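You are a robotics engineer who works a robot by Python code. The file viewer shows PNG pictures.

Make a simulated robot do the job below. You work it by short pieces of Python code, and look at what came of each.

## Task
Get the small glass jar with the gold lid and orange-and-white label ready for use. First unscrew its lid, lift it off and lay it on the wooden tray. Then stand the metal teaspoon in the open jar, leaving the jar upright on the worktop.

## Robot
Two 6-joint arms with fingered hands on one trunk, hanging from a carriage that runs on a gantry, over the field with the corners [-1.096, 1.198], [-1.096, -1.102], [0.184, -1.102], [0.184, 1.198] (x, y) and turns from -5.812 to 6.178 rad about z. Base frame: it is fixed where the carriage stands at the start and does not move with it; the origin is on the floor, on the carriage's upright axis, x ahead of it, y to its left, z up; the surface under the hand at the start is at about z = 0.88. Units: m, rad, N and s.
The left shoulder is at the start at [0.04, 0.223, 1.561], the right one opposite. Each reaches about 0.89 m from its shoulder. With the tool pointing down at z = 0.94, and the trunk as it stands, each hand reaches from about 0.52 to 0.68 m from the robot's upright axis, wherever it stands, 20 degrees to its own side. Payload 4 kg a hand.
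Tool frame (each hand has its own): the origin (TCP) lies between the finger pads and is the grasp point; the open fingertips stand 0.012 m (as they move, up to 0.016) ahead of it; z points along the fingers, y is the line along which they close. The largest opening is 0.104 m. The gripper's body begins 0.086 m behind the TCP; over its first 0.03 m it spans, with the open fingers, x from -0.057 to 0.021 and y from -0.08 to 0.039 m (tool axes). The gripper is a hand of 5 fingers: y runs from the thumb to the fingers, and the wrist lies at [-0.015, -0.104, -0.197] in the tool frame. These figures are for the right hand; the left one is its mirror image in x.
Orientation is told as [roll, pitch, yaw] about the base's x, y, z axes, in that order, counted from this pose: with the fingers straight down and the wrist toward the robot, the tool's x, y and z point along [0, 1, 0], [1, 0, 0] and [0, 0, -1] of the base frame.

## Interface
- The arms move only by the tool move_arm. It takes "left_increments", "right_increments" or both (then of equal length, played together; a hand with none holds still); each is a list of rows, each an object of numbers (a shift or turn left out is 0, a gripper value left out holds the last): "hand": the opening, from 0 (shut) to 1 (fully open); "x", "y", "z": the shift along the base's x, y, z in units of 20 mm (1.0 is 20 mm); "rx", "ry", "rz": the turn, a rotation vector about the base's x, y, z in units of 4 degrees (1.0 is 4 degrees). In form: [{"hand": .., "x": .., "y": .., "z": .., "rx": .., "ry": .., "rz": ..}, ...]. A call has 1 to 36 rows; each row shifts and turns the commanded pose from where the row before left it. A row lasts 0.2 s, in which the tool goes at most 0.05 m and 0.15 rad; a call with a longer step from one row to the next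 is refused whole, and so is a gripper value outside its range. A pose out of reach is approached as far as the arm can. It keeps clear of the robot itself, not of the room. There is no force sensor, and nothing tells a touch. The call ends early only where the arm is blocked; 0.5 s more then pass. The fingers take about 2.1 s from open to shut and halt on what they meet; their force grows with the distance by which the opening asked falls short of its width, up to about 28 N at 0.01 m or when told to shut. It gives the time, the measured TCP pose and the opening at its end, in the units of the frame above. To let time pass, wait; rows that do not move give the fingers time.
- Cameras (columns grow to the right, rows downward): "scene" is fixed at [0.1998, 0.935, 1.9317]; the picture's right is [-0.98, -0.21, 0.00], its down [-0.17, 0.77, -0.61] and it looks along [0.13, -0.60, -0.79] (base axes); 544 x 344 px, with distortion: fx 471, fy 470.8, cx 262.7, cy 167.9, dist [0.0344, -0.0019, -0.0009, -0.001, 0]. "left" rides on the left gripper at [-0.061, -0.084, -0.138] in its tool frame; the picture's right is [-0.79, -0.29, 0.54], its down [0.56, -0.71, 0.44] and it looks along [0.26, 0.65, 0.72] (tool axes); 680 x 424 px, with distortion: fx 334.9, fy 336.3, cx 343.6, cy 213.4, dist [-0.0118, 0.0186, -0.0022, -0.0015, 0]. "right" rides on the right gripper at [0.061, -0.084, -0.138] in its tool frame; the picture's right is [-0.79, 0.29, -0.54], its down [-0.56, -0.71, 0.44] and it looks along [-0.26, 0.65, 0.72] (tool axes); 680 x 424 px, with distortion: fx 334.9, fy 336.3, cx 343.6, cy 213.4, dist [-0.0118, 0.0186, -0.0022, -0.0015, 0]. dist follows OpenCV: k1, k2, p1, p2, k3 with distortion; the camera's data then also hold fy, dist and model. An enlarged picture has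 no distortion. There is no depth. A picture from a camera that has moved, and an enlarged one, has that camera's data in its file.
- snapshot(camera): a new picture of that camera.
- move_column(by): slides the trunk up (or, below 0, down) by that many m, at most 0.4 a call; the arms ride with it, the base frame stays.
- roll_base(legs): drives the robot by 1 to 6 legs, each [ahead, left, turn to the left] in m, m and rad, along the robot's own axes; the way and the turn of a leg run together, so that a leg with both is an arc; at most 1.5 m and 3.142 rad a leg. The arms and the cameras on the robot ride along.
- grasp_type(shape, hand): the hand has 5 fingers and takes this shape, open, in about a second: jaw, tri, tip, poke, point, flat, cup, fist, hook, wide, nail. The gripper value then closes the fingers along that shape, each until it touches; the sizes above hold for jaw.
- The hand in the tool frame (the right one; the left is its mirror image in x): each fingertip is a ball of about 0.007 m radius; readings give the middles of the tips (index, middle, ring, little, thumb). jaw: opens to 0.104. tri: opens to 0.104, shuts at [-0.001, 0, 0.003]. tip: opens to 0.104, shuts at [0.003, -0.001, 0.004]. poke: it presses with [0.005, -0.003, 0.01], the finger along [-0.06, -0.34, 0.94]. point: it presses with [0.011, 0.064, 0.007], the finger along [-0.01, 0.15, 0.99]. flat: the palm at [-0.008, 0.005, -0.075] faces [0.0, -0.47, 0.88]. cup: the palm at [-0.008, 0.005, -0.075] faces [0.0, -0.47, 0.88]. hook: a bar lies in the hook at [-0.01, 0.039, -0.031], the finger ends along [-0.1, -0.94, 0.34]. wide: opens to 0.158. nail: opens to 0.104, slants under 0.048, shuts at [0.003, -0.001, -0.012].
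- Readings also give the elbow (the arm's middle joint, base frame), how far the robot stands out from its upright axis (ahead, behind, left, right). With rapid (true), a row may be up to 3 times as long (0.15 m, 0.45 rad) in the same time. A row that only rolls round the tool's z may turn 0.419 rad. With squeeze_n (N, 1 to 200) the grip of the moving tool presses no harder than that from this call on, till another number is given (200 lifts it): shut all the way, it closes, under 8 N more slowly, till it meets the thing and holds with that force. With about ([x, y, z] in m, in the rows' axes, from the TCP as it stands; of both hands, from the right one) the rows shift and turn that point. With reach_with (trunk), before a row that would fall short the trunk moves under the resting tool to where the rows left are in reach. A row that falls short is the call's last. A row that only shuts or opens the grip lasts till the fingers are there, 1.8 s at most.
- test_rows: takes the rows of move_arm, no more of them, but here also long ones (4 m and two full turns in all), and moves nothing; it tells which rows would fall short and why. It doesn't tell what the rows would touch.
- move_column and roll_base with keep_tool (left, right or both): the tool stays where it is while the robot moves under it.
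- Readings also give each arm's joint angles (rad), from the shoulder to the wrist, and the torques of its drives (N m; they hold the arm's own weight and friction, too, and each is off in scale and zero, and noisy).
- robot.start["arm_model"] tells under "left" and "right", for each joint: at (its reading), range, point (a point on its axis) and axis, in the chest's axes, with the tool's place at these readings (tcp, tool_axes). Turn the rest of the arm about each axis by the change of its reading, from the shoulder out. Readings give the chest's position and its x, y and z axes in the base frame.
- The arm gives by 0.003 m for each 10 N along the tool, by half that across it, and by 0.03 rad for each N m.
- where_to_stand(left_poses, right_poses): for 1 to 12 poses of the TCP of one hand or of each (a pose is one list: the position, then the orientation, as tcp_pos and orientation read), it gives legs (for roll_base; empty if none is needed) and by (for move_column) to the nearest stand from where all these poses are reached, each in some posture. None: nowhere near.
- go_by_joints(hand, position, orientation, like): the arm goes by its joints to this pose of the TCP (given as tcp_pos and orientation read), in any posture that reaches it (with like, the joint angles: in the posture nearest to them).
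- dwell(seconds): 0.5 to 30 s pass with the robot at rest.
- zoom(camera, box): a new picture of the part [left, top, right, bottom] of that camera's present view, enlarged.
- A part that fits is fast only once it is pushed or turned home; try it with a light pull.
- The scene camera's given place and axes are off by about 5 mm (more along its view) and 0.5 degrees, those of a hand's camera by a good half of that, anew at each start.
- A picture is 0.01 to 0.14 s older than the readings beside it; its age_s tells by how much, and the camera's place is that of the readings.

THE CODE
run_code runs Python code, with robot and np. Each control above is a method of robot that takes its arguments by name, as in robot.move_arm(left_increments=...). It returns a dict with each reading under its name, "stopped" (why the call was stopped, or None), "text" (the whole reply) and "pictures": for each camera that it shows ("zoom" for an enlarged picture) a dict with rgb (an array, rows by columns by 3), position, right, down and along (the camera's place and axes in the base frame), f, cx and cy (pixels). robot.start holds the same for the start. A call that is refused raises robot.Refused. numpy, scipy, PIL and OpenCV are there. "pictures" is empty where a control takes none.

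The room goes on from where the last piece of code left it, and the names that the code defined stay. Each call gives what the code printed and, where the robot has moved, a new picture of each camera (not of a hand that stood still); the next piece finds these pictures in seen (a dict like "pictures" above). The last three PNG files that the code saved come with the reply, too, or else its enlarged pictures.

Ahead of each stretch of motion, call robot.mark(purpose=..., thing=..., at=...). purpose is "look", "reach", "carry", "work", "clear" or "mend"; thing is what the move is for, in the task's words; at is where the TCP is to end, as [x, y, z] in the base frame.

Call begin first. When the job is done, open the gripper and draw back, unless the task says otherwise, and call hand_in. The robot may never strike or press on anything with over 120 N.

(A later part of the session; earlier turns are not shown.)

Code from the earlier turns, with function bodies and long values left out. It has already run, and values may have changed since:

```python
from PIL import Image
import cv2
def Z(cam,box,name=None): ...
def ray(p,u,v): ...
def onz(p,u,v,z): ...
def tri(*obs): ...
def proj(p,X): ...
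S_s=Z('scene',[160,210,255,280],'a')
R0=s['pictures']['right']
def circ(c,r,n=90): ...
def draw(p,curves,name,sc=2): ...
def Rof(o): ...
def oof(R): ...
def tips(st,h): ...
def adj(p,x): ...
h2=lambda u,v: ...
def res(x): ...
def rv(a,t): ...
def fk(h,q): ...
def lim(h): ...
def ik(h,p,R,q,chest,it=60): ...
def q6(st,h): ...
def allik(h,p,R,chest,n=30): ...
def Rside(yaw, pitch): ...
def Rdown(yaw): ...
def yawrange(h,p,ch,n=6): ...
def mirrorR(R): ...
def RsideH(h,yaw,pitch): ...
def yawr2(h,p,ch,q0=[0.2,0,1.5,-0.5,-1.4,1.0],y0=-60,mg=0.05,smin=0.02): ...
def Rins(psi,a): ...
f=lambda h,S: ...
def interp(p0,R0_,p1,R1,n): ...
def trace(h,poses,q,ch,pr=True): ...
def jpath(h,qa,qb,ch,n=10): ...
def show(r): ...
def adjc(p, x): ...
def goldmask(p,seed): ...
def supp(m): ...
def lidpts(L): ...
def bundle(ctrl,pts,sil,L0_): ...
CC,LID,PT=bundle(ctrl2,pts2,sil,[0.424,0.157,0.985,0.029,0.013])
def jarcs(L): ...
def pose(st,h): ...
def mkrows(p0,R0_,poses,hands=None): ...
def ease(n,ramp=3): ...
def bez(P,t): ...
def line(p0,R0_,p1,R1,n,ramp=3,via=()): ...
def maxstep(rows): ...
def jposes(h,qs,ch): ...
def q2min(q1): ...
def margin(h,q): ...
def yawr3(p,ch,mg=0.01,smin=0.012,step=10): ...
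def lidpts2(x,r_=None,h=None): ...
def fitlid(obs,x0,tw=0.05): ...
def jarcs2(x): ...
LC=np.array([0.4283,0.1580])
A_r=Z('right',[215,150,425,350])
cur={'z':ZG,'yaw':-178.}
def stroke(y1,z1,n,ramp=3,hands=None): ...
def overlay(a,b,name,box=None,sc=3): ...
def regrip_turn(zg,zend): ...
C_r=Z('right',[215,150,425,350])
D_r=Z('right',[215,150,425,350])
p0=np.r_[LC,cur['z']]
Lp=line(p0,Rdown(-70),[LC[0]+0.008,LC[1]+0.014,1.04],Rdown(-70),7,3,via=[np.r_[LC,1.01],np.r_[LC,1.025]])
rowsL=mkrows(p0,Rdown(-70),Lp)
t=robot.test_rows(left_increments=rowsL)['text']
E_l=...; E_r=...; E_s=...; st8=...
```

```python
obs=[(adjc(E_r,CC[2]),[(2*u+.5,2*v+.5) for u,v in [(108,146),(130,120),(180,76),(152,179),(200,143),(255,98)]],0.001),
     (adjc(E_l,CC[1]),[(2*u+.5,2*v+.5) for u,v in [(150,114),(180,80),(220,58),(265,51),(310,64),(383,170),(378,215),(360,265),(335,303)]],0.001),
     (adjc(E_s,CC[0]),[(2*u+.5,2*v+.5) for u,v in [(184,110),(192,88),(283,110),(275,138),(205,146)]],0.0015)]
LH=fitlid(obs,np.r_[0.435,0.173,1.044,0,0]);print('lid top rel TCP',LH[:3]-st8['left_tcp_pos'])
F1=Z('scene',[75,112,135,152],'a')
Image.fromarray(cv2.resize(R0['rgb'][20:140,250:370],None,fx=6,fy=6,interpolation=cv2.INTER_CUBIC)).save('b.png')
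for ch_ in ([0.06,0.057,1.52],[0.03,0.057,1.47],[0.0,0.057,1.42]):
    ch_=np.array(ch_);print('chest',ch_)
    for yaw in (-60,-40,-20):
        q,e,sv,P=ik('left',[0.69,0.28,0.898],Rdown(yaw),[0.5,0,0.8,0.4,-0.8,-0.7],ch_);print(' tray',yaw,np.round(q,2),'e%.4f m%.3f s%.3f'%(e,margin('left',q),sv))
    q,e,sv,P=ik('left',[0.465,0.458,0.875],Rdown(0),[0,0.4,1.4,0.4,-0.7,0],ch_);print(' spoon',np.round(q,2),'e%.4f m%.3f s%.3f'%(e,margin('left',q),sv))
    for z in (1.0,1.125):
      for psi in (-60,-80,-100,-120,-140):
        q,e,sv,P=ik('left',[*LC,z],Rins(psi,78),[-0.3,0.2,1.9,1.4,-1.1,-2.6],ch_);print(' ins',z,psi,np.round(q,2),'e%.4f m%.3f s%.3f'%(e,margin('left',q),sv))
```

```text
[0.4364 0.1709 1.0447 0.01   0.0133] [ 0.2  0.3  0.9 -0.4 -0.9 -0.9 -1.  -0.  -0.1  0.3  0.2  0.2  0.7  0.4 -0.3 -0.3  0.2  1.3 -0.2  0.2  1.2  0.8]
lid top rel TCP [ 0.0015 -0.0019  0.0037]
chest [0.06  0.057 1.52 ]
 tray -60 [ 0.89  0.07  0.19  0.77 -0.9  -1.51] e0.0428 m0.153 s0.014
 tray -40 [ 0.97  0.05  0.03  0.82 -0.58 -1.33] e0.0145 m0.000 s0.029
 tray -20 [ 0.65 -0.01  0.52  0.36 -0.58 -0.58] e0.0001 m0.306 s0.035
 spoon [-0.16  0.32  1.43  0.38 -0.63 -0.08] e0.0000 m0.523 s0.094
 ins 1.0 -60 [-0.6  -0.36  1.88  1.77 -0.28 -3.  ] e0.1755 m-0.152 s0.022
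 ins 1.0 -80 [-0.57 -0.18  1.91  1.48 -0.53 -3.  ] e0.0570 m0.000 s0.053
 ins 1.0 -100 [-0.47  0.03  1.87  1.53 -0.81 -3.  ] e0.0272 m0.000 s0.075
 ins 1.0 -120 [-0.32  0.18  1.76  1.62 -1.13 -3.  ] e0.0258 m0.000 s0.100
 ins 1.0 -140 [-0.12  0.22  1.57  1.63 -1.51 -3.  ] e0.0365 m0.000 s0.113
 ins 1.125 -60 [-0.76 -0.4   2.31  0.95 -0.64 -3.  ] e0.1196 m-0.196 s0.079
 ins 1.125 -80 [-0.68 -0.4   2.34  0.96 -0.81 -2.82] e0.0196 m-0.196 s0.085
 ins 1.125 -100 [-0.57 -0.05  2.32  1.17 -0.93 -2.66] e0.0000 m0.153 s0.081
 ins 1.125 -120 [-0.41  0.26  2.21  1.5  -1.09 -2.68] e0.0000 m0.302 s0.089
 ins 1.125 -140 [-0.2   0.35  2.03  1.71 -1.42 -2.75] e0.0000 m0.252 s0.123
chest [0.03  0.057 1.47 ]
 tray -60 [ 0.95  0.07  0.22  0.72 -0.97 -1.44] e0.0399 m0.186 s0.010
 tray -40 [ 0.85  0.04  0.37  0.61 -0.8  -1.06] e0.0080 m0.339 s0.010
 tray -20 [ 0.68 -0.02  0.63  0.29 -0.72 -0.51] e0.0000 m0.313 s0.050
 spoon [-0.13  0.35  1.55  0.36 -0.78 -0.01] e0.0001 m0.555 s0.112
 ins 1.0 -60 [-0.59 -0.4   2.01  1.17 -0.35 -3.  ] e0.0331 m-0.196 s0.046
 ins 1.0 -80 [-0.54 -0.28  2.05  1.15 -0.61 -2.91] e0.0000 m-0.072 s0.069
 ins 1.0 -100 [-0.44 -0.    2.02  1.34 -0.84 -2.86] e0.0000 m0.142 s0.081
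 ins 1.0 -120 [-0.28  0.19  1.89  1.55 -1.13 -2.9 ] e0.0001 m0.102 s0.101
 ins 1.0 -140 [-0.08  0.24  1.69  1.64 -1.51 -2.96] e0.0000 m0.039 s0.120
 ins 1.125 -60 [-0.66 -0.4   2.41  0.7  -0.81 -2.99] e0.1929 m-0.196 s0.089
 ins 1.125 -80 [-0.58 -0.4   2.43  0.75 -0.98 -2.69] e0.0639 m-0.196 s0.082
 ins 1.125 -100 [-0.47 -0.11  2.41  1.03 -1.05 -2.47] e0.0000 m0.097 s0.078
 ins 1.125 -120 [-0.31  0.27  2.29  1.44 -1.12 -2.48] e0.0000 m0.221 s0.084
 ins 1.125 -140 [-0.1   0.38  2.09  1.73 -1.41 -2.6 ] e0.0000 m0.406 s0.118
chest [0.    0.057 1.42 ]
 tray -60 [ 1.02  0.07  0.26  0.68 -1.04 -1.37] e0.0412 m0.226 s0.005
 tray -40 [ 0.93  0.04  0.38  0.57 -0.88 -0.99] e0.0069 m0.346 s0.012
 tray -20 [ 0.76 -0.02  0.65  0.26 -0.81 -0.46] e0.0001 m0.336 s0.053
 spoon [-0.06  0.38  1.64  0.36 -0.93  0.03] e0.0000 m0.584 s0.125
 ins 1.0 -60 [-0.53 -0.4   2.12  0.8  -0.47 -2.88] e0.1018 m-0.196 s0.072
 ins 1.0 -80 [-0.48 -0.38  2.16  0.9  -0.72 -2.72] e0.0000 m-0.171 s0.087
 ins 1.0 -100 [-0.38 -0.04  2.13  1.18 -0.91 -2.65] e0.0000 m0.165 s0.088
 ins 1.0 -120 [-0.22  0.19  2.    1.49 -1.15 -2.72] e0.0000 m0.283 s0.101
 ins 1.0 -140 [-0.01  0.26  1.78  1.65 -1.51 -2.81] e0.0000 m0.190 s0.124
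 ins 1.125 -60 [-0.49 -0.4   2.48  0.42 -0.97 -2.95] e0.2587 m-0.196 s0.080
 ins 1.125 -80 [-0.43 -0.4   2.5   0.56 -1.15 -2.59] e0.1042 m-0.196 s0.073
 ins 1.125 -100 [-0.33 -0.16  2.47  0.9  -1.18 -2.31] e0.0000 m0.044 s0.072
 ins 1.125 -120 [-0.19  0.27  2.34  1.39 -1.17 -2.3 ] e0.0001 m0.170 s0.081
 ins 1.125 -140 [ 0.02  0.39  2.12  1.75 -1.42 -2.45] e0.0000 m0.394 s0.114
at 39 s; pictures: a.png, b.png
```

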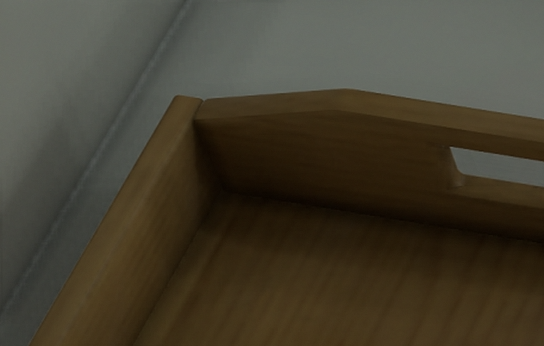

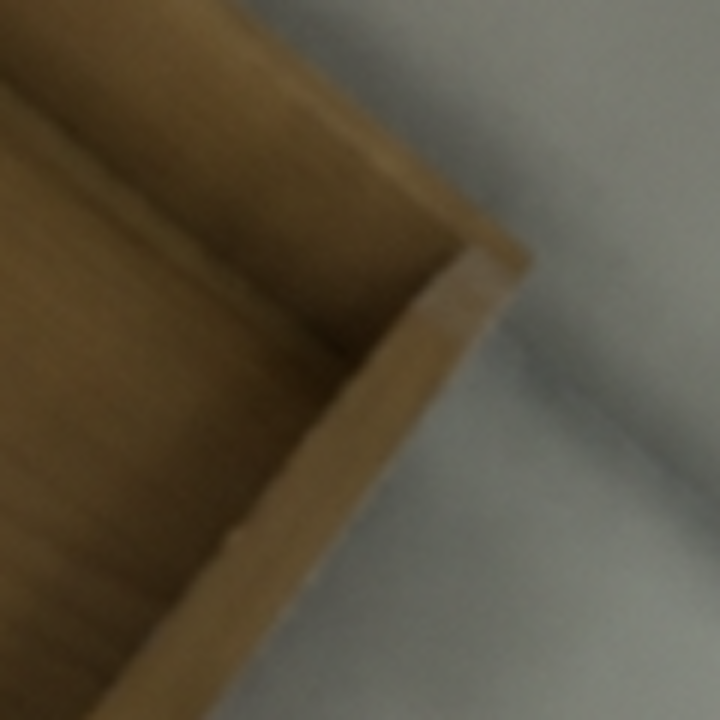

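```python
F1a=adjc(F1,CC[0]);top=onz(F1a,196,121,0.922);o,d=ray(F1a,221,189)
k=(top[:2]-o[:2])@d[:2]/(d[:2]@d[:2]);print('tray inner corner',top,o+k*d)
ch=np.array(st8['chest position'])
pl,Rl=pose(st8,'left');pr,Rr=pose(st8,'right')
N=14
Lp=line(pl,Rl,[0.612,0.27,1.04],Rdown(-15),N,3,via=[[0.50,0.24,1.05]])
RP=RsideH('right',95,20)
Rp=[(pr,Rr)]*4+line(pr,Rr,[0.345,-0.005,1.075],RP,N-4,2,via=[pr-0.08*Rr[:,2],pr-0.12*Rr[:,2]])
rowsL=mkrows(pl,Rl,Lp);rowsR=mkrows(pr,Rr,Rp,[1.0]+[None]*(N-1))
print(maxstep(rowsL),maxstep(rowsR))
trace('left',Lp[::3]+Lp[-1:],q6(st8,'left'),ch);trace('right',Rp[4:],q6(st8,'right'),ch)
t=robot.test_rows(left_increments=rowsL,right_increments=rowsR)['text'];print(t)
```

```text
tray inner corner [0.8734 0.1154 0.922 ] [0.8742 0.1161 0.8882]
(np.float64(0.01865174270142069), np.float64(0.07993333453060399)) (np.float64(0.04124290452332377), np.float64(0.011007244712600858))
[0.439 0.177 1.041] [ 0.24 -0.15  1.67  0.44 -1.64 -1.08] e0.0001 sv0.136 dq0.02
[0.47  0.204 1.044] [ 0.27 -0.1   1.63  0.43 -1.52 -0.91] e0.0001 sv0.140 dq0.17
[0.512 0.231 1.045] [ 0.34 -0.06  1.53  0.36 -1.38 -0.72] e0.0001 sv0.144 dq0.19
[0.559 0.253 1.044] [ 0.43 -0.05  1.37  0.26 -1.23 -0.51] e0.0001 sv0.137 dq0.21
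[0.606 0.268 1.041] [ 0.55 -0.06  1.14  0.13 -1.07 -0.3 ] e0.0001 sv0.115 dq0.23
[0.612 0.27  1.04 ] [ 0.57 -0.06  1.1   0.11 -1.04 -0.27] e0.0000 sv0.111 dq0.04
[0.425 0.148 0.941] [ 0.32 -0.18  0.75  1.48 -0.89 -0.62] e0.0000 sv0.036 dq0.10
[0.428 0.125 0.948] [ 0.27 -0.15  0.88  1.43 -0.91 -0.53] e0.0001 sv0.048 dq0.13
[0.43  0.105 0.955] [ 0.22 -0.13  0.99  1.4  -0.93 -0.45] e0.0000 sv0.057 dq0.10
[0.429 0.086 0.964] [ 0.18 -0.11  1.09  1.37 -0.94 -0.38] e0.0000 sv0.066 dq0.10
[0.425 0.068 0.975] [ 0.13 -0.08  1.2   1.34 -0.96 -0.31] e0.0000 sv0.074 dq0.11
[0.417 0.052 0.989] [ 0.07 -0.06  1.33  1.31 -0.98 -0.23] e0.0000 sv0.082 dq0.13
[0.404 0.036 1.007] [-0.   -0.04  1.48  1.28 -1.   -0.14] e0.0000 sv0.090 dq0.15
[0.385 0.02  1.03 ] [-0.08 -0.01  1.65  1.25 -1.02 -0.05] e0.0000 sv0.097 dq0.17
[0.36  0.003 1.058] [-0.18  0.02  1.83  1.22 -1.03  0.05] e0.0000 sv0.101 dq0.18
[ 0.345 -0.005  1.075] [-0.24  0.05  1.93  1.22 -1.03  0.1 ] e0.0000 sv0.101 dq0.10
every row is in reach
left fingertips at the last pose, as now bent (base frame): [[0.643, 0.253, 1.036], [0.648, 0.271, 1.036], [0.615, 0.297, 1.106], [0.617, 0.313, 1.111], [0.58, 0.279, 1.037]]
right fingertips at the last pose, as now bent (base frame): [[0.39, 0.007, 1.084], [0.388, -0.002, 1.066], [0.389, -0.012, 1.048], [0.387, -0.032, 1.033], [0.31, -0.006, 1.076]]
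at 39 s; pictures: scene
```

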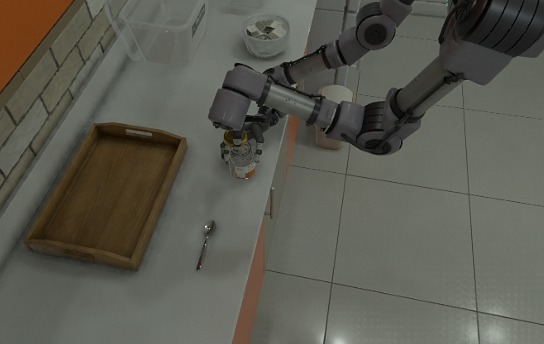

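```python
N=16
Lp=line(pl,Rl,[0.612,0.27,1.04],Rdown(-15),N,3,via=[[0.50,0.24,1.05]])
Rp=[(pr,Rr)]*5+line(pr,Rr,[0.345,-0.005,1.075],RP,N-5,3,via=[pr-0.08*Rr[:,2],pr-0.12*Rr[:,2]])
rowsL=mkrows(pl,Rl,Lp);rowsR=mkrows(pr,Rr,Rp,[1.0]+[None]*(N-1));print(maxstep(rowsR))
robot.mark(purpose='carry',thing='gold lid',at=[0.682,0.27,0.90])
r=robot.move_arm(left_increments=rowsL,right_increments=rowsR);show(r)
if r['stopped'] is None:
    r=robot.roll_base(legs=[[0.07,0,0]]);show(r)
    r=robot.move_column(by=-0.08);show(r);st9=r;print(r['left_fingertips'],r['left_joint torques'])
```

```text
(np.float64(0.03716452797278609), np.float64(0.011007244712600858))
t 42.3 stopped None base [-0.0473, 0.0568, -0.008] chest [-0.0491, 0.0566, 1.5193]
left [0.6128, 0.2697, 1.0407] [ -0.1  -0.2 -14.7] w 0.0453 q [0.578, -0.056, 0.0, 1.087, 0.117, -1.035, -0.267]
right [0.3442, -0.0059, 1.0774] [69.7  0.2  4.6] w 0.0975 q [-0.237, 0.045, 0.0, 1.937, 1.203, -1.035, 0.117]
t 43.7 stopped None base [0.0165, 0.0572, 0.003] chest [0.0183, 0.0567, 1.5196]
left [0.6812, 0.2705, 1.0425] [ -0.1  -0.3 -14.8] w 0.0449 q [0.576, -0.056, 0.0, 1.087, 0.117, -1.033, -0.269]
right [0.4138, -0.005, 1.0758] [70.   0.   4.8] w 0.0975 q [-0.236, 0.047, 0.0, 1.934, 1.206, -1.035, 0.115]
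t 45.6 stopped None base [0.0168, 0.0572, 0.003] chest [0.0182, 0.0567, 1.4403]
left [0.6823, 0.2712, 0.9606] [ -0.1  -0.3 -14.8] w 0.0449 q [0.578, -0.056, 0.0, 1.087, 0.117, -1.033, -0.269]
right [0.4128, -0.0047, 0.9963] [70.   0.   4.8] w 0.0975 q [-0.236, 0.047, 0.0, 1.936, 1.206, -1.037, 0.117]
[[-0.0089, 0.0327, 0.0039], [0.0105, 0.0333, 0.0038], [0.027, -0.0052, -0.0653], [0.0435, -0.0071, -0.0705], [0.0008, -0.034, 0.0031]] [18.62, -0.48, 0.17, 6.64, -0.64, 0.79, 0.03]
at 46 s; pictures: scene, right, left
```

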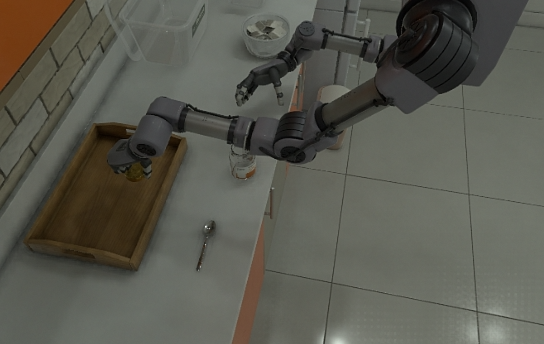

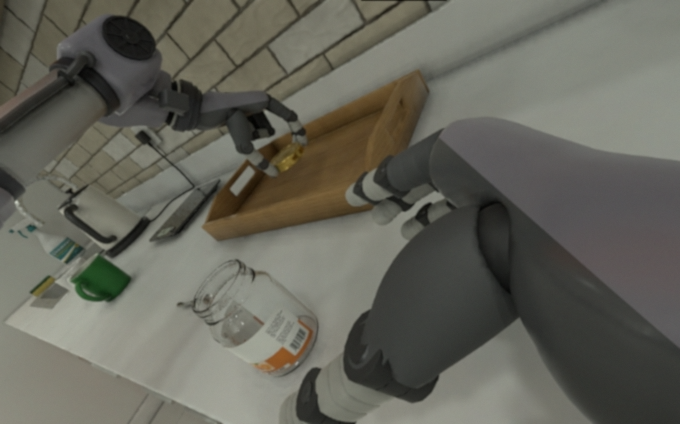

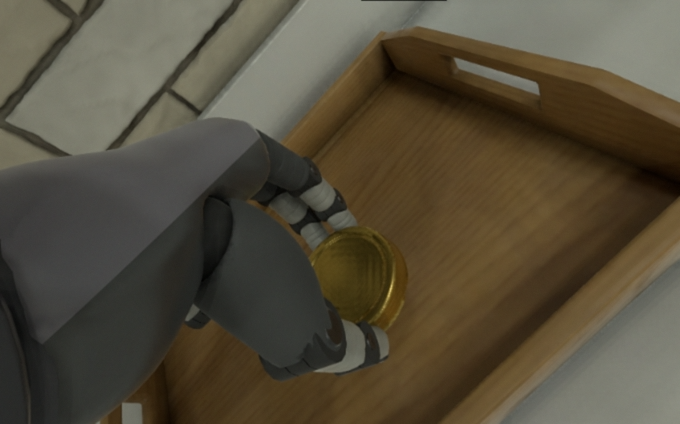

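```python
G=Z('left',[360,15,460,95],'a');Ga=adjc(G,CC[1])
draw(Ga,[np.array([[0.8738,0.1158,z]]) for z in (0.922,0.888,0.883)],'a',1)
G2=Z('right',[250,125,320,190]);draw(adjc(G2,CC[2]),[t[None] for t in tips(st9,'left')[[0,1,4]]]+jarcs2(np.r_[np.array(st9['left_tcp_pos'])+[0,0,0.0037],0,0])[:2],'b',2)
```

```text
at 49 s; pictures: a.png, b.png
```

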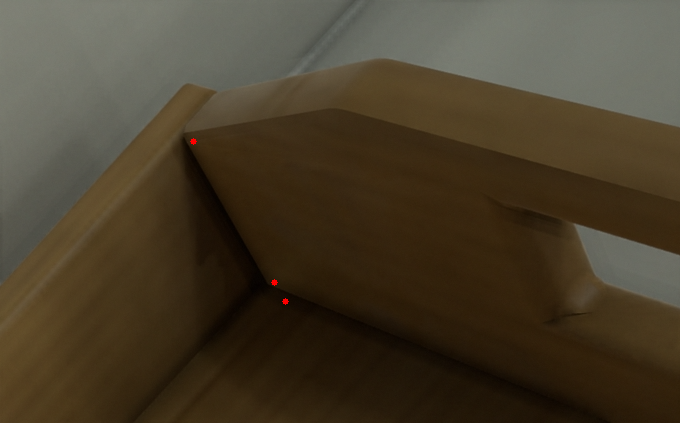

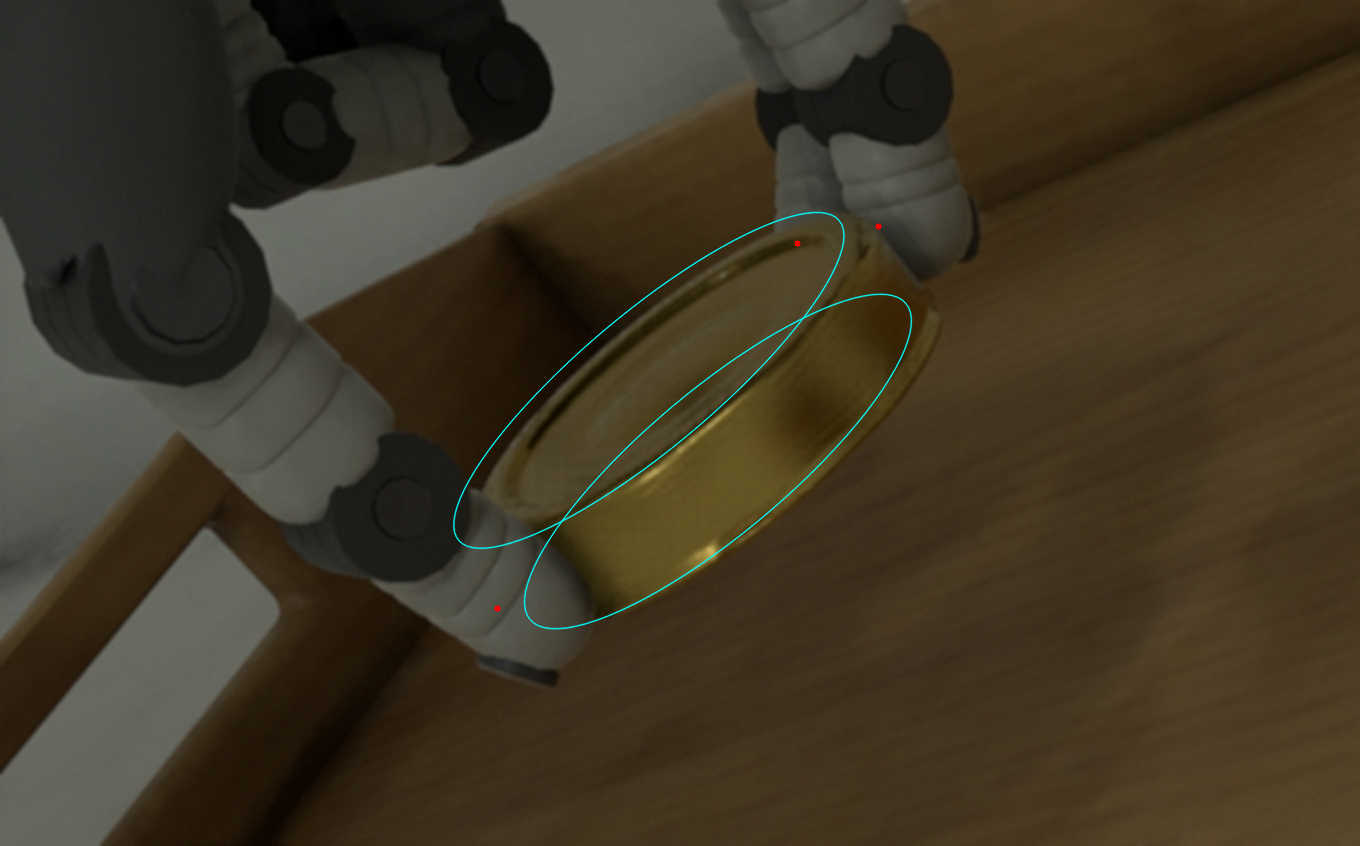

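```python
pl,Rl=pose(st9,'left')
pT=np.array([0.682,0.271,0.8995])
Lp=[(pl+(pT-pl)*t,Rdown(-15)) for t in (0.12,0.34,0.58,0.78,0.90,0.97,1.0)]
rowsL=mkrows(pl,Rl,Lp)
t=robot.test_rows(left_increments=rowsL)['text'];assert 'fall short' not in t,t
robot.mark(purpose='carry',thing='gold lid',at=pT.tolist())
r=robot.move_arm(left_increments=rowsL);show(r);print(r['left_fingertips'],r['left_joint torques'])
if r['stopped'] is None:
    pS=np.array([0.465,0.456,0.955])
    Lp=line(pT,Rdown(-15),pS,Rdown(0.7),14,3,via=[pT+[0,0,0.06],pT+[0,0,0.13],[0.50,0.43,1.0]])
    print(np.round([p for p,R in Lp],3))
    rowsL=[{'hand':0.72}]+mkrows(pT,Rdown(-15),Lp);print(maxstep(rowsL))
    t=robot.test_rows(left_increments=rowsL)['text'];print(t)
```

```text
t 52.6 stopped None base [0.0168, 0.0572, 0.003] chest [0.0182, 0.0568, 1.4404]
left [0.682, 0.2708, 0.9003] [ -0.1  -0.5 -14.8] w 0.0451 q [0.609, -0.049, 0.0, 0.841, 0.147, -0.82, -0.307]
right [0.4137, -0.0052, 0.9962] [70.   0.   4.8] w 0.0975 q [-0.236, 0.047, 0.0, 1.934, 1.208, -1.035, 0.115]
[[-0.0083, 0.0327, 0.0037], [0.0105, 0.0333, 0.0038], [0.027, -0.0052, -0.0653], [0.0435, -0.0071, -0.0705], [0.0001, -0.0351, 0.0026]] [16.53, -0.32, 0.27, 5.53, -0.72, 0.43, 0.06]
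[[0.682 0.271 0.906]
 [0.682 0.271 0.92 ]
 [0.679 0.274 0.939]
 [0.673 0.279 0.957]
 [0.661 0.289 0.972]
 [0.645 0.303 0.984]
 [0.623 0.322 0.992]
 [0.597 0.345 0.995]
 [0.567 0.37  0.995]
 [0.537 0.397 0.99 ]
 [0.507 0.422 0.981]
 [0.482 0.442 0.969]
 [0.47  0.453 0.96 ]
 [0.465 0.456 0.955]]
(np.float64(0.040676003489526845), np.float64(0.02283449166969221))
every row is in reach
left fingertips at the last pose, as now bent (base frame): [[0.496, 0.448, 0.95], [0.497, 0.466, 0.95], [0.459, 0.483, 1.021], [0.457, 0.498, 1.026], [0.429, 0.455, 0.952]]
at 53 s; pictures: scene, left
```

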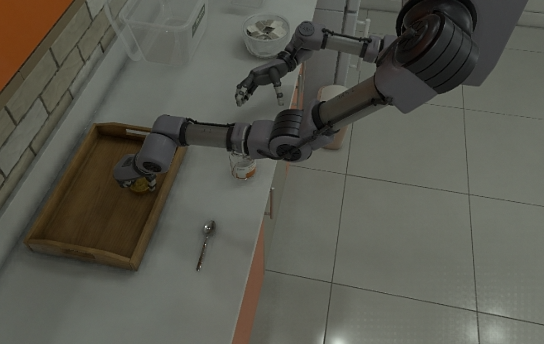

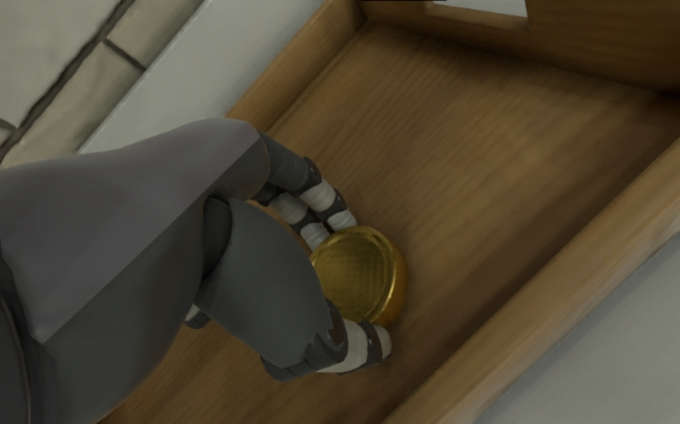

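```python
robot.mark(purpose='reach',thing='metal teaspoon',at=[0.464,0.458,0.885])
r=robot.move_arm(left_increments=rowsL);show(r)
if r['stopped'] is None:
    r=robot.grasp_type(shape='nail',hand='left');show(r);st10=r;print(r['left_fingertips'])
```

```text
t 58.1 stopped None base [0.0168, 0.0572, 0.003] chest [0.0182, 0.0566, 1.4403]
left [0.4653, 0.4555, 0.9544] [-0.1  0.   0.7] w 0.076 q [-0.147, 0.476, 0.0, 1.878, 0.372, -1.061, 0.173]
right [0.4137, -0.0055, 0.9963] [69.9  0.   4.8] w 0.0975 q [-0.236, 0.047, 0.0, 1.934, 1.206, -1.035, 0.115]
t 59.2 stopped None base [0.0168, 0.0572, 0.003] chest [0.0181, 0.0567, 1.4403]
left [0.4652, 0.4555, 0.9544] [0.1 0.1 0.7] w 0.1024 q [-0.145, 0.476, 0.0, 1.878, 0.372, -1.061, 0.173]
right [0.4136, -0.0053, 0.9963] [70.   0.   4.8] w 0.0975 q [-0.236, 0.047, 0.0, 1.934, 1.208, -1.035, 0.115]
[[-0.0113, 0.0571, 0.0038], [0.0098, -0.0027, -0.0405], [0.0257, -0.0063, -0.0548], [0.0418, -0.009, -0.0624], [0.0008, -0.0586, 0.0025]]
at 59 s; pictures: scene, left
```

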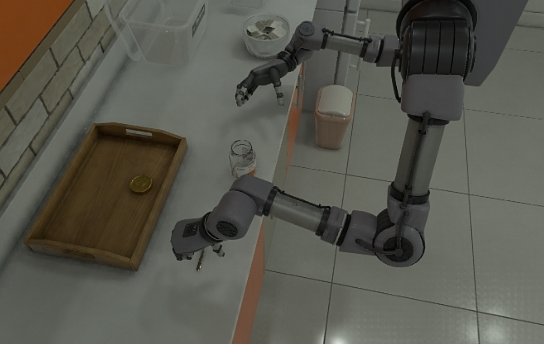

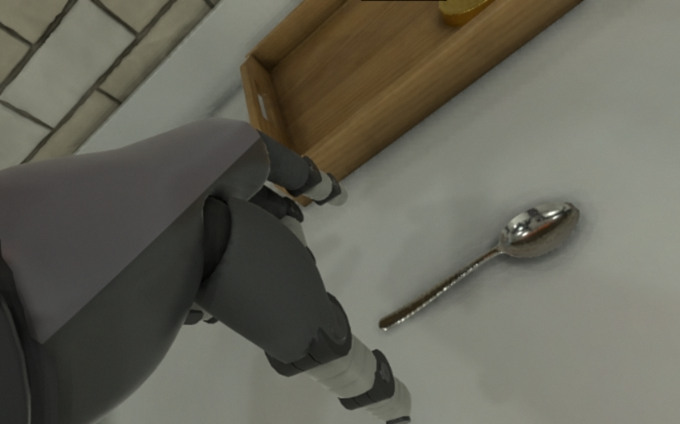

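```python
M_l=Z('left',[365,185,595,345]);M_h=Z('left',[365,270,475,345])
sp=[PT[k][None] for k in('tip','neck','end')]
draw(adjc(M_l,CC[1]),sp,'a');draw(adjc(M_h,CC[1]),sp,'b');draw(adjc(S_s,CC[0]),sp,'c')
```

```text
at 62 s; pictures: a.png, b.png, c.png
```

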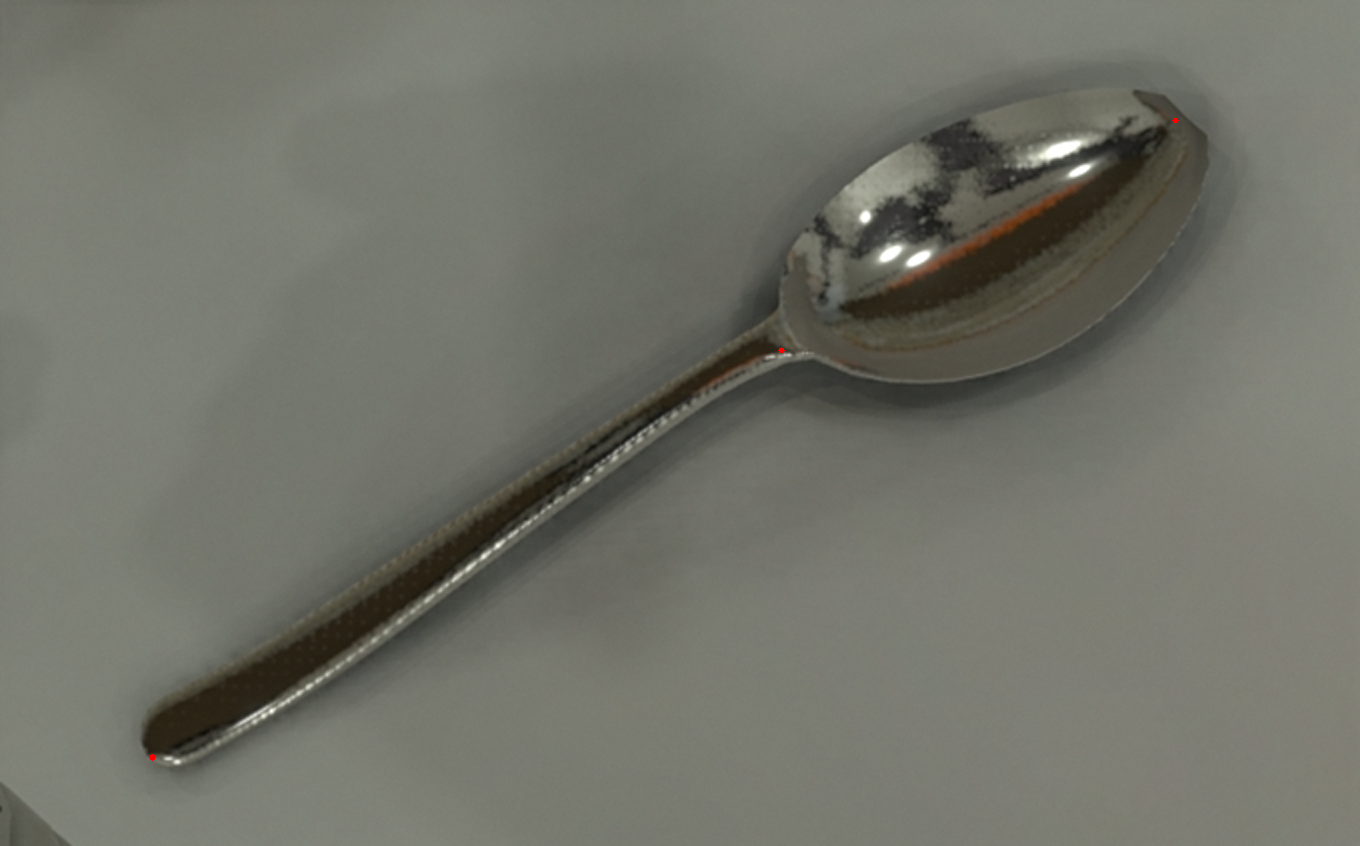

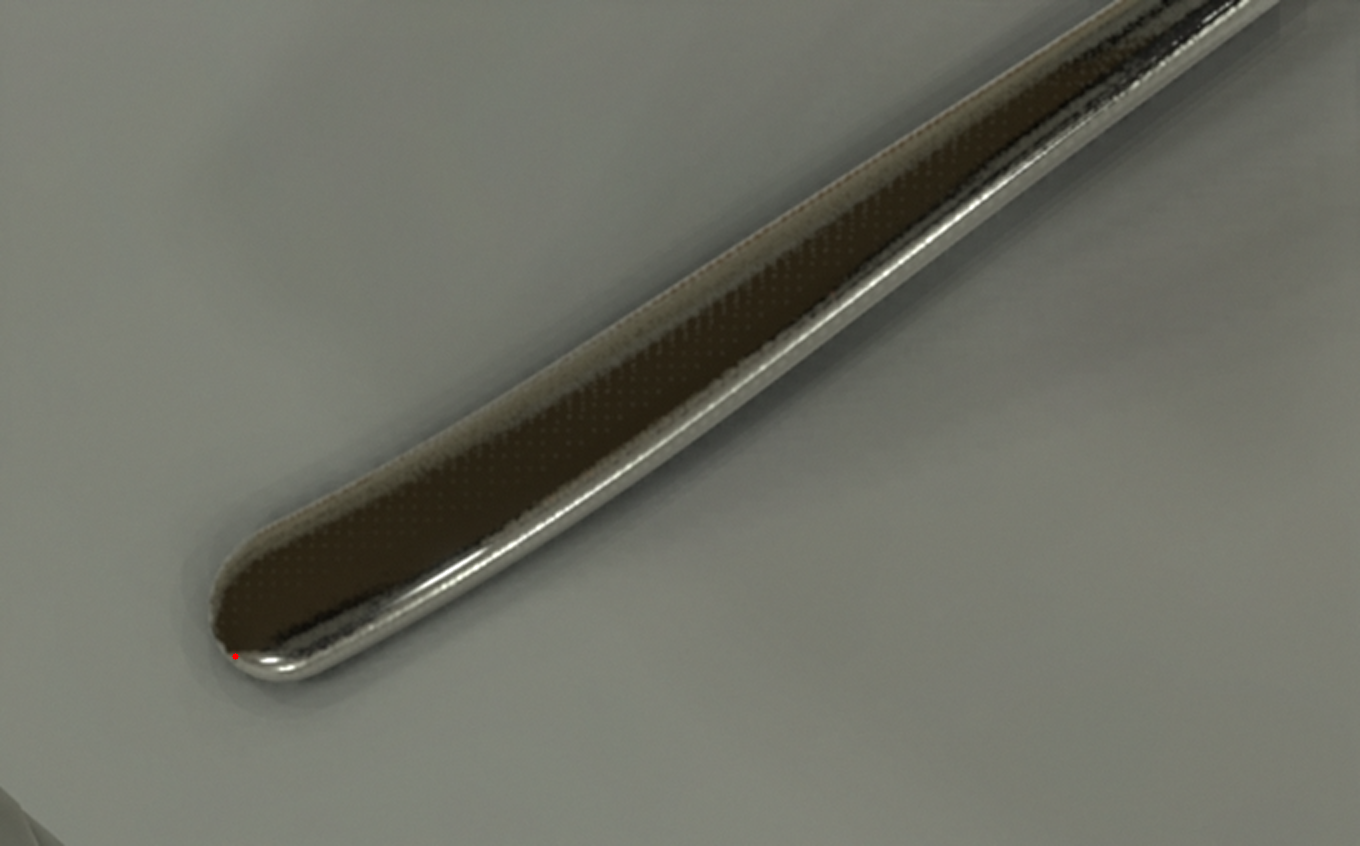

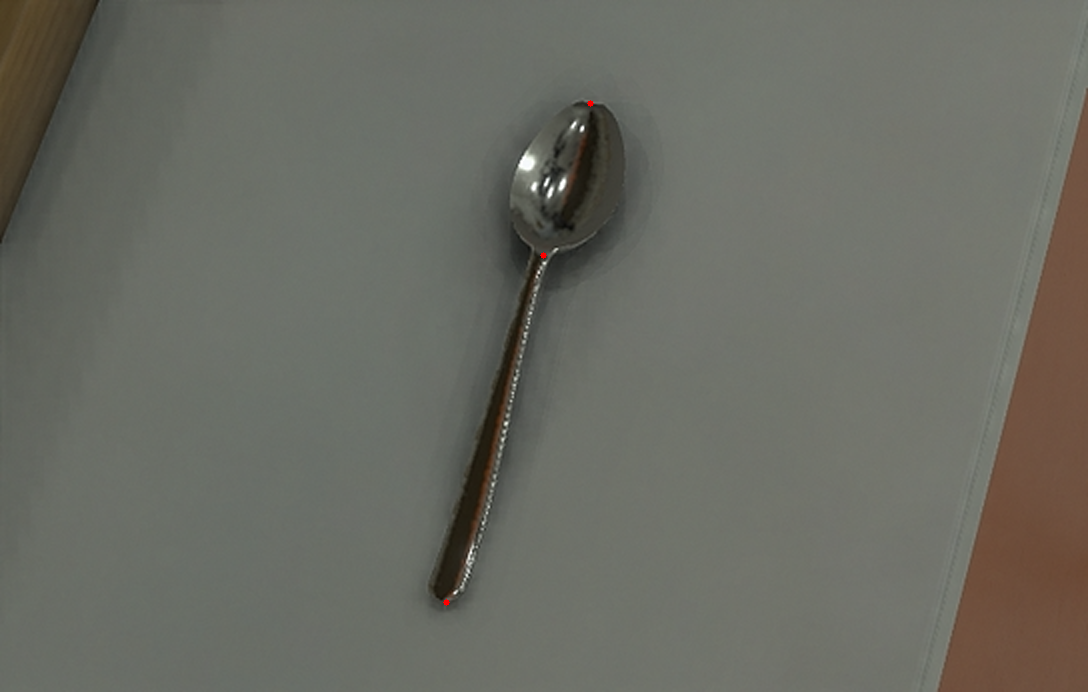

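```python
pl,Rl=pose(st10,'left');RS=Rdown(0.7)
pS=np.array([0.4652,0.4605,0.898])
Lp=line(pl,Rl,pS,RS,9,3)
rowsL=mkrows(pl,Rl,Lp,[0.2]+[None]*8)
r=robot.move_arm(left_increments=rowsL);show(r);st11=r;print(r['left_fingertips']);print(tips(r,'left'),r['left_joint torques'])
N_l=Z('left',[300,230,480,370]);draw(adjc(N_l,CC[1]),[t[None] for t in tips(r,'left')[[0,4]]],'a')
N_s=Z('scene',[170,225,240,285]);draw(adjc(N_s,CC[0]),[t[None] for t in tips(r,'left')[[0,4]]],'b')
```

```text
t 66.0 stopped None base [0.0168, 0.0572, 0.003] chest [0.0181, 0.0567, 1.4403]
left [0.4641, 0.4599, 0.8985] [0.1 0.1 0.7] w 0.0222 q [-0.131, 0.408, 0.0, 1.705, 0.356, -0.92, 0.08]
right [0.4136, -0.0053, 0.9963] [70.   0.   4.8] w 0.0975 q [-0.236, 0.047, 0.0, 1.934, 1.208, -1.035, 0.115]
[[-0.0068, 0.0163, -0.0122], [0.0099, -0.0039, -0.0471], [0.0265, -0.0078, -0.055], [0.0421, -0.01, -0.0624], [-0.0014, -0.0196, -0.0131]]
[[0.4805 0.4533 0.9107]
 [0.4602 0.4697 0.9456]
 [0.4561 0.4863 0.9535]
 [0.4537 0.5018 0.961 ]
 [0.4445 0.4583 0.9116]] [6.72, 7.57, 0.15, 6.44, -0.81, 0.81, 0.1]
at 67 s; pictures: scene, left, a.png, b.png
```

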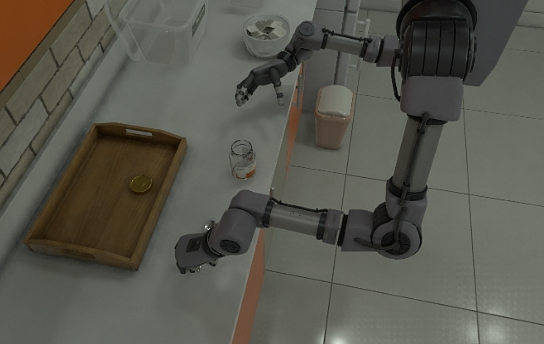

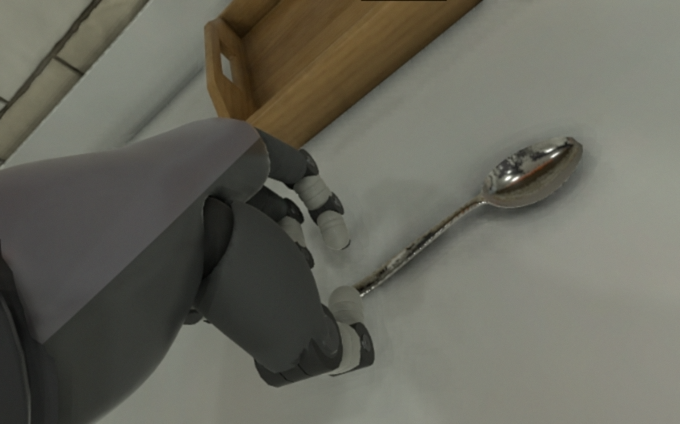

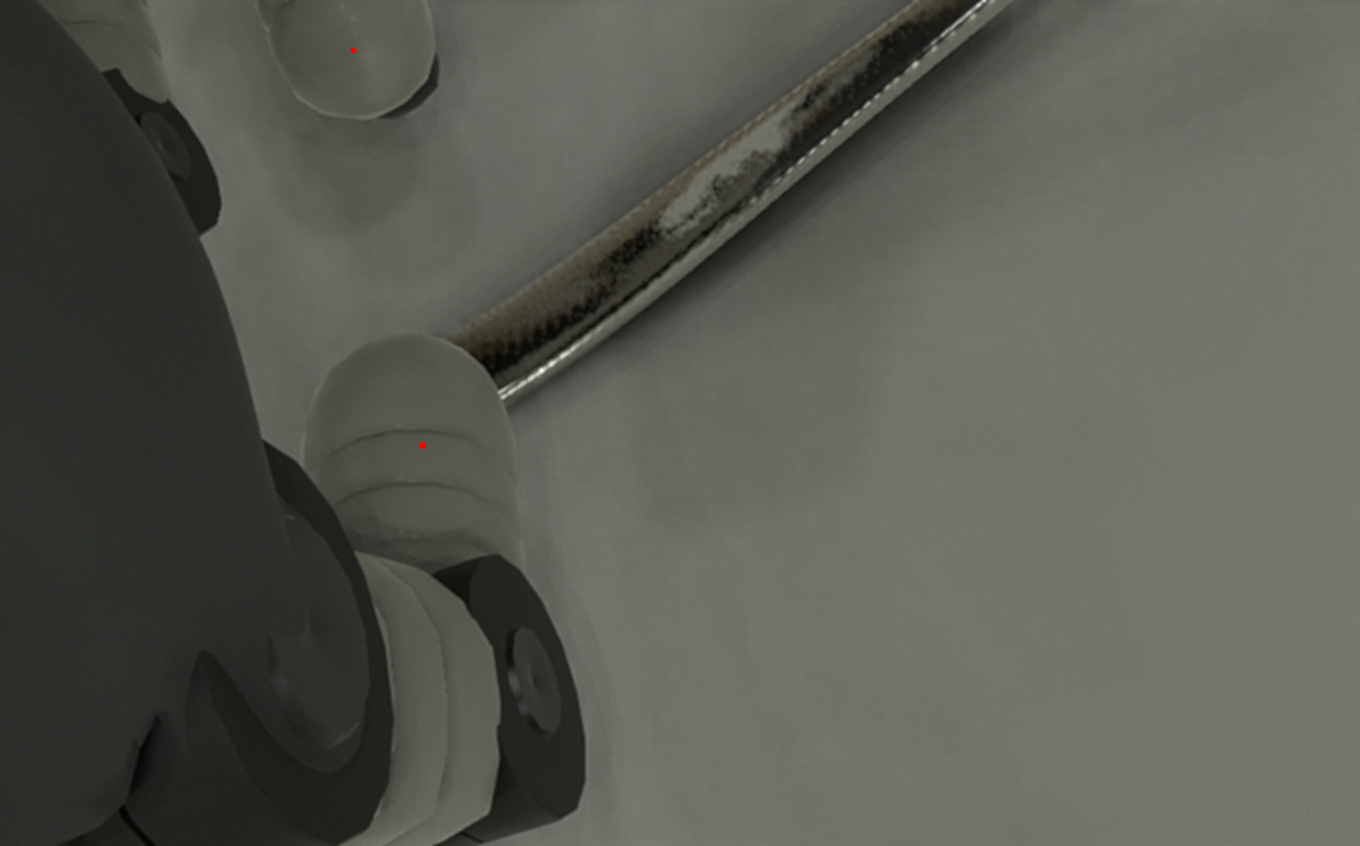

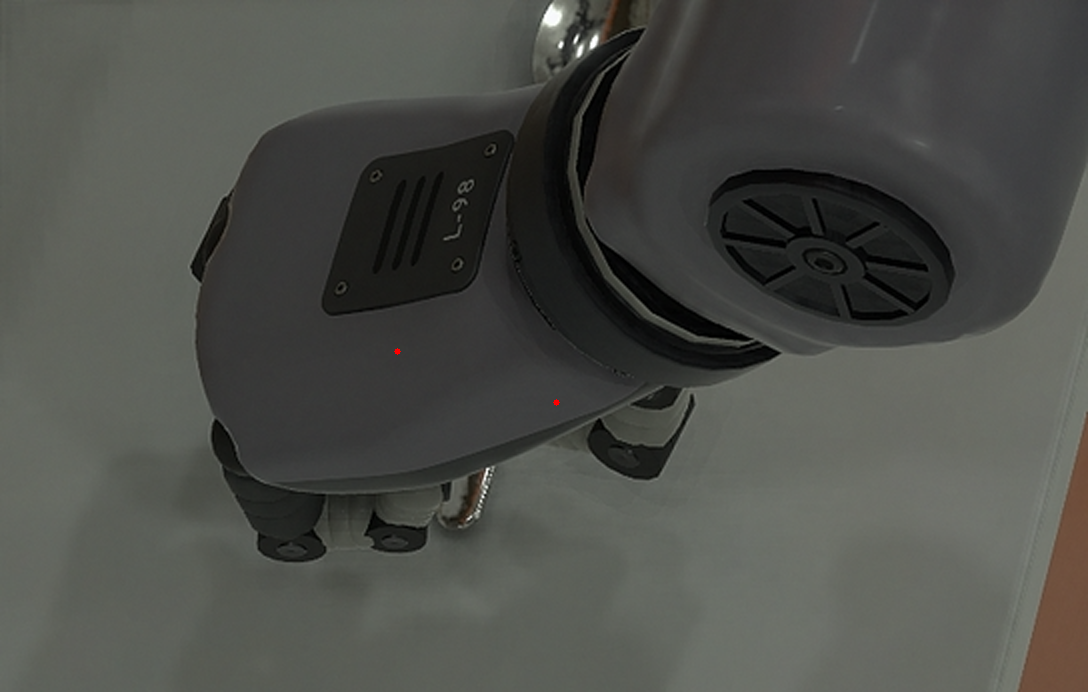

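```python
p0=pS.copy();pG=np.array([0.4668,0.4620,0.8745])
Lp=[(p0+(pG-p0)*np.array([min(1,t*1.6)]*2+[t]),RS) for t in (0.22,0.52,0.76,0.91,1.0)]
r=robot.move_arm(left_increments=mkrows(p0,RS,Lp));show(r);st12=r;print(r['left_fingertips']);print(tips(r,'left'),r['left_joint torques'],st11['left_joint torques'])
N_l=Z('left',[290,200,450,360]);draw(adjc(N_l,CC[1]),[t[None] for t in tips(r,'left')[[0,4]]],'a')
```

```text
t 70.6 stopped None base [0.0168, 0.0572, 0.003] chest [0.0181, 0.0568, 1.4403]
left [0.4661, 0.4621, 0.8753] [0.1 0.1 0.7] w 0.0221 q [-0.11, 0.38, 0.0, 1.62, 0.356, -0.862, 0.038]
right [0.4135, -0.0052, 0.9963] [70.   0.   4.8] w 0.0975 q [-0.236, 0.047, 0.0, 1.934, 1.206, -1.035, 0.115]
[[-0.0065, 0.0167, -0.0122], [0.0099, -0.0039, -0.0471], [0.0261, -0.0077, -0.0546], [0.042, -0.0097, -0.0621], [-0.0014, -0.0196, -0.0131]]
[[0.4829 0.4558 0.8875]
 [0.4622 0.4719 0.9224]
 [0.4582 0.4881 0.9299]
 [0.456  0.5039 0.9375]
 [0.4465 0.4605 0.8884]] [7.38, 6.53, 0.21, 5.7, -0.91, 0.8, 0.0] [6.72, 7.57, 0.15, 6.44, -0.81, 0.81, 0.1]
at 71 s; pictures: scene, left, a.png
```

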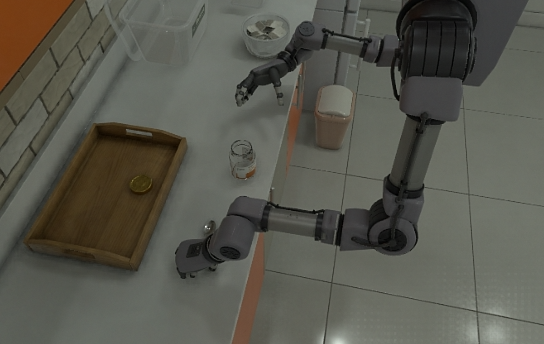

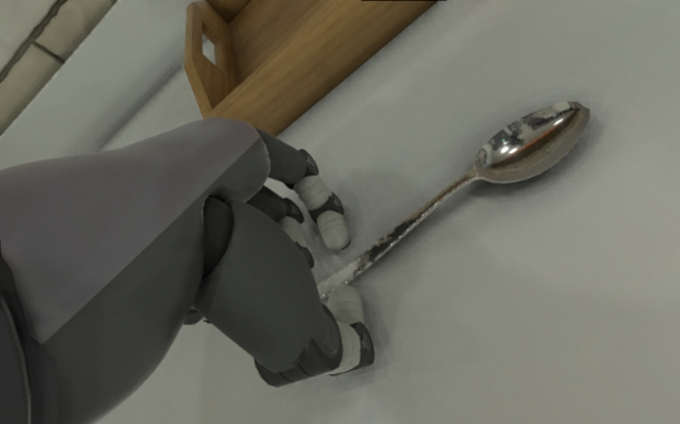

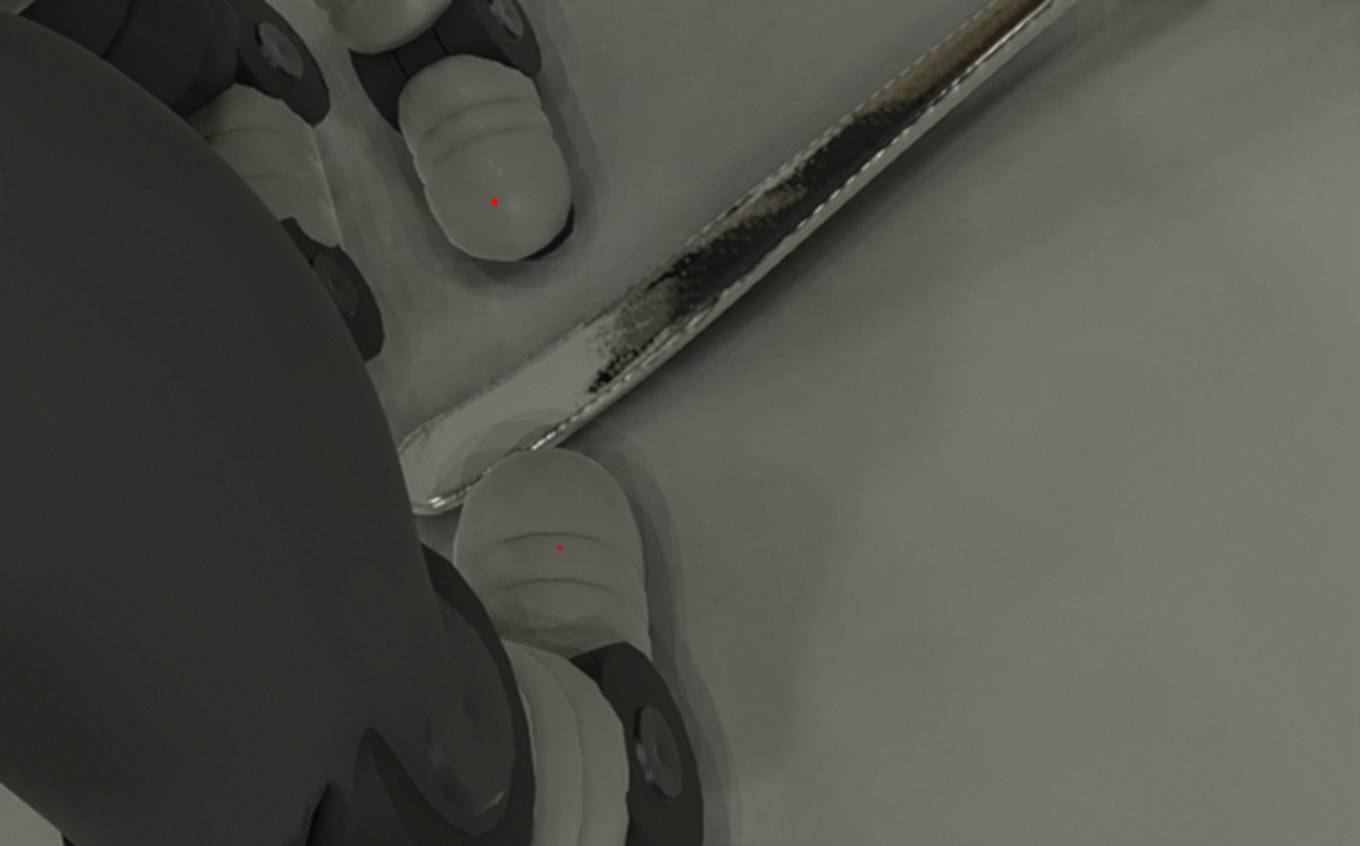

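```python
r=robot.move_arm(left_increments=[{'z':-0.1}]);show(r);st13=r;print(r['left_fingertips']);print(tips(r,'left'),r['left_joint torques'],st12['left_joint torques'])
N2=Z('left',[290,200,450,360]);overlay(N_l,N2,'a',None,2)
```

```text
t 73.7 stopped None base [0.0168, 0.0572, 0.003] chest [0.0182, 0.0568, 1.4404]
left [0.4659, 0.4606, 0.8728] [0.1 0.1 0.7] w 0.0222 q [-0.108, 0.379, 0.0, 1.616, 0.356, -0.86, 0.037]
right [0.4136, -0.0052, 0.9963] [70.   0.   4.8] w 0.0975 q [-0.236, 0.047, 0.0, 1.934, 1.208, -1.035, 0.115]
[[-0.0065, 0.0167, -0.0122], [0.0099, -0.0039, -0.0471], [0.0261, -0.0077, -0.0546], [0.042, -0.0097, -0.0621], [0.0002, -0.0181, -0.0137]]
[[0.4827 0.4543 0.885 ]
 [0.462  0.4704 0.9199]
 [0.458  0.4866 0.9274]
 [0.4558 0.5024 0.935 ]
 [0.4478 0.4606 0.8865]] [5.9, 6.62, 0.27, 4.8, -0.8, 0.31, 0.02] [7.38, 6.53, 0.21, 5.7, -0.91, 0.8, 0.0]
at 74 s; pictures: scene, a.png
```

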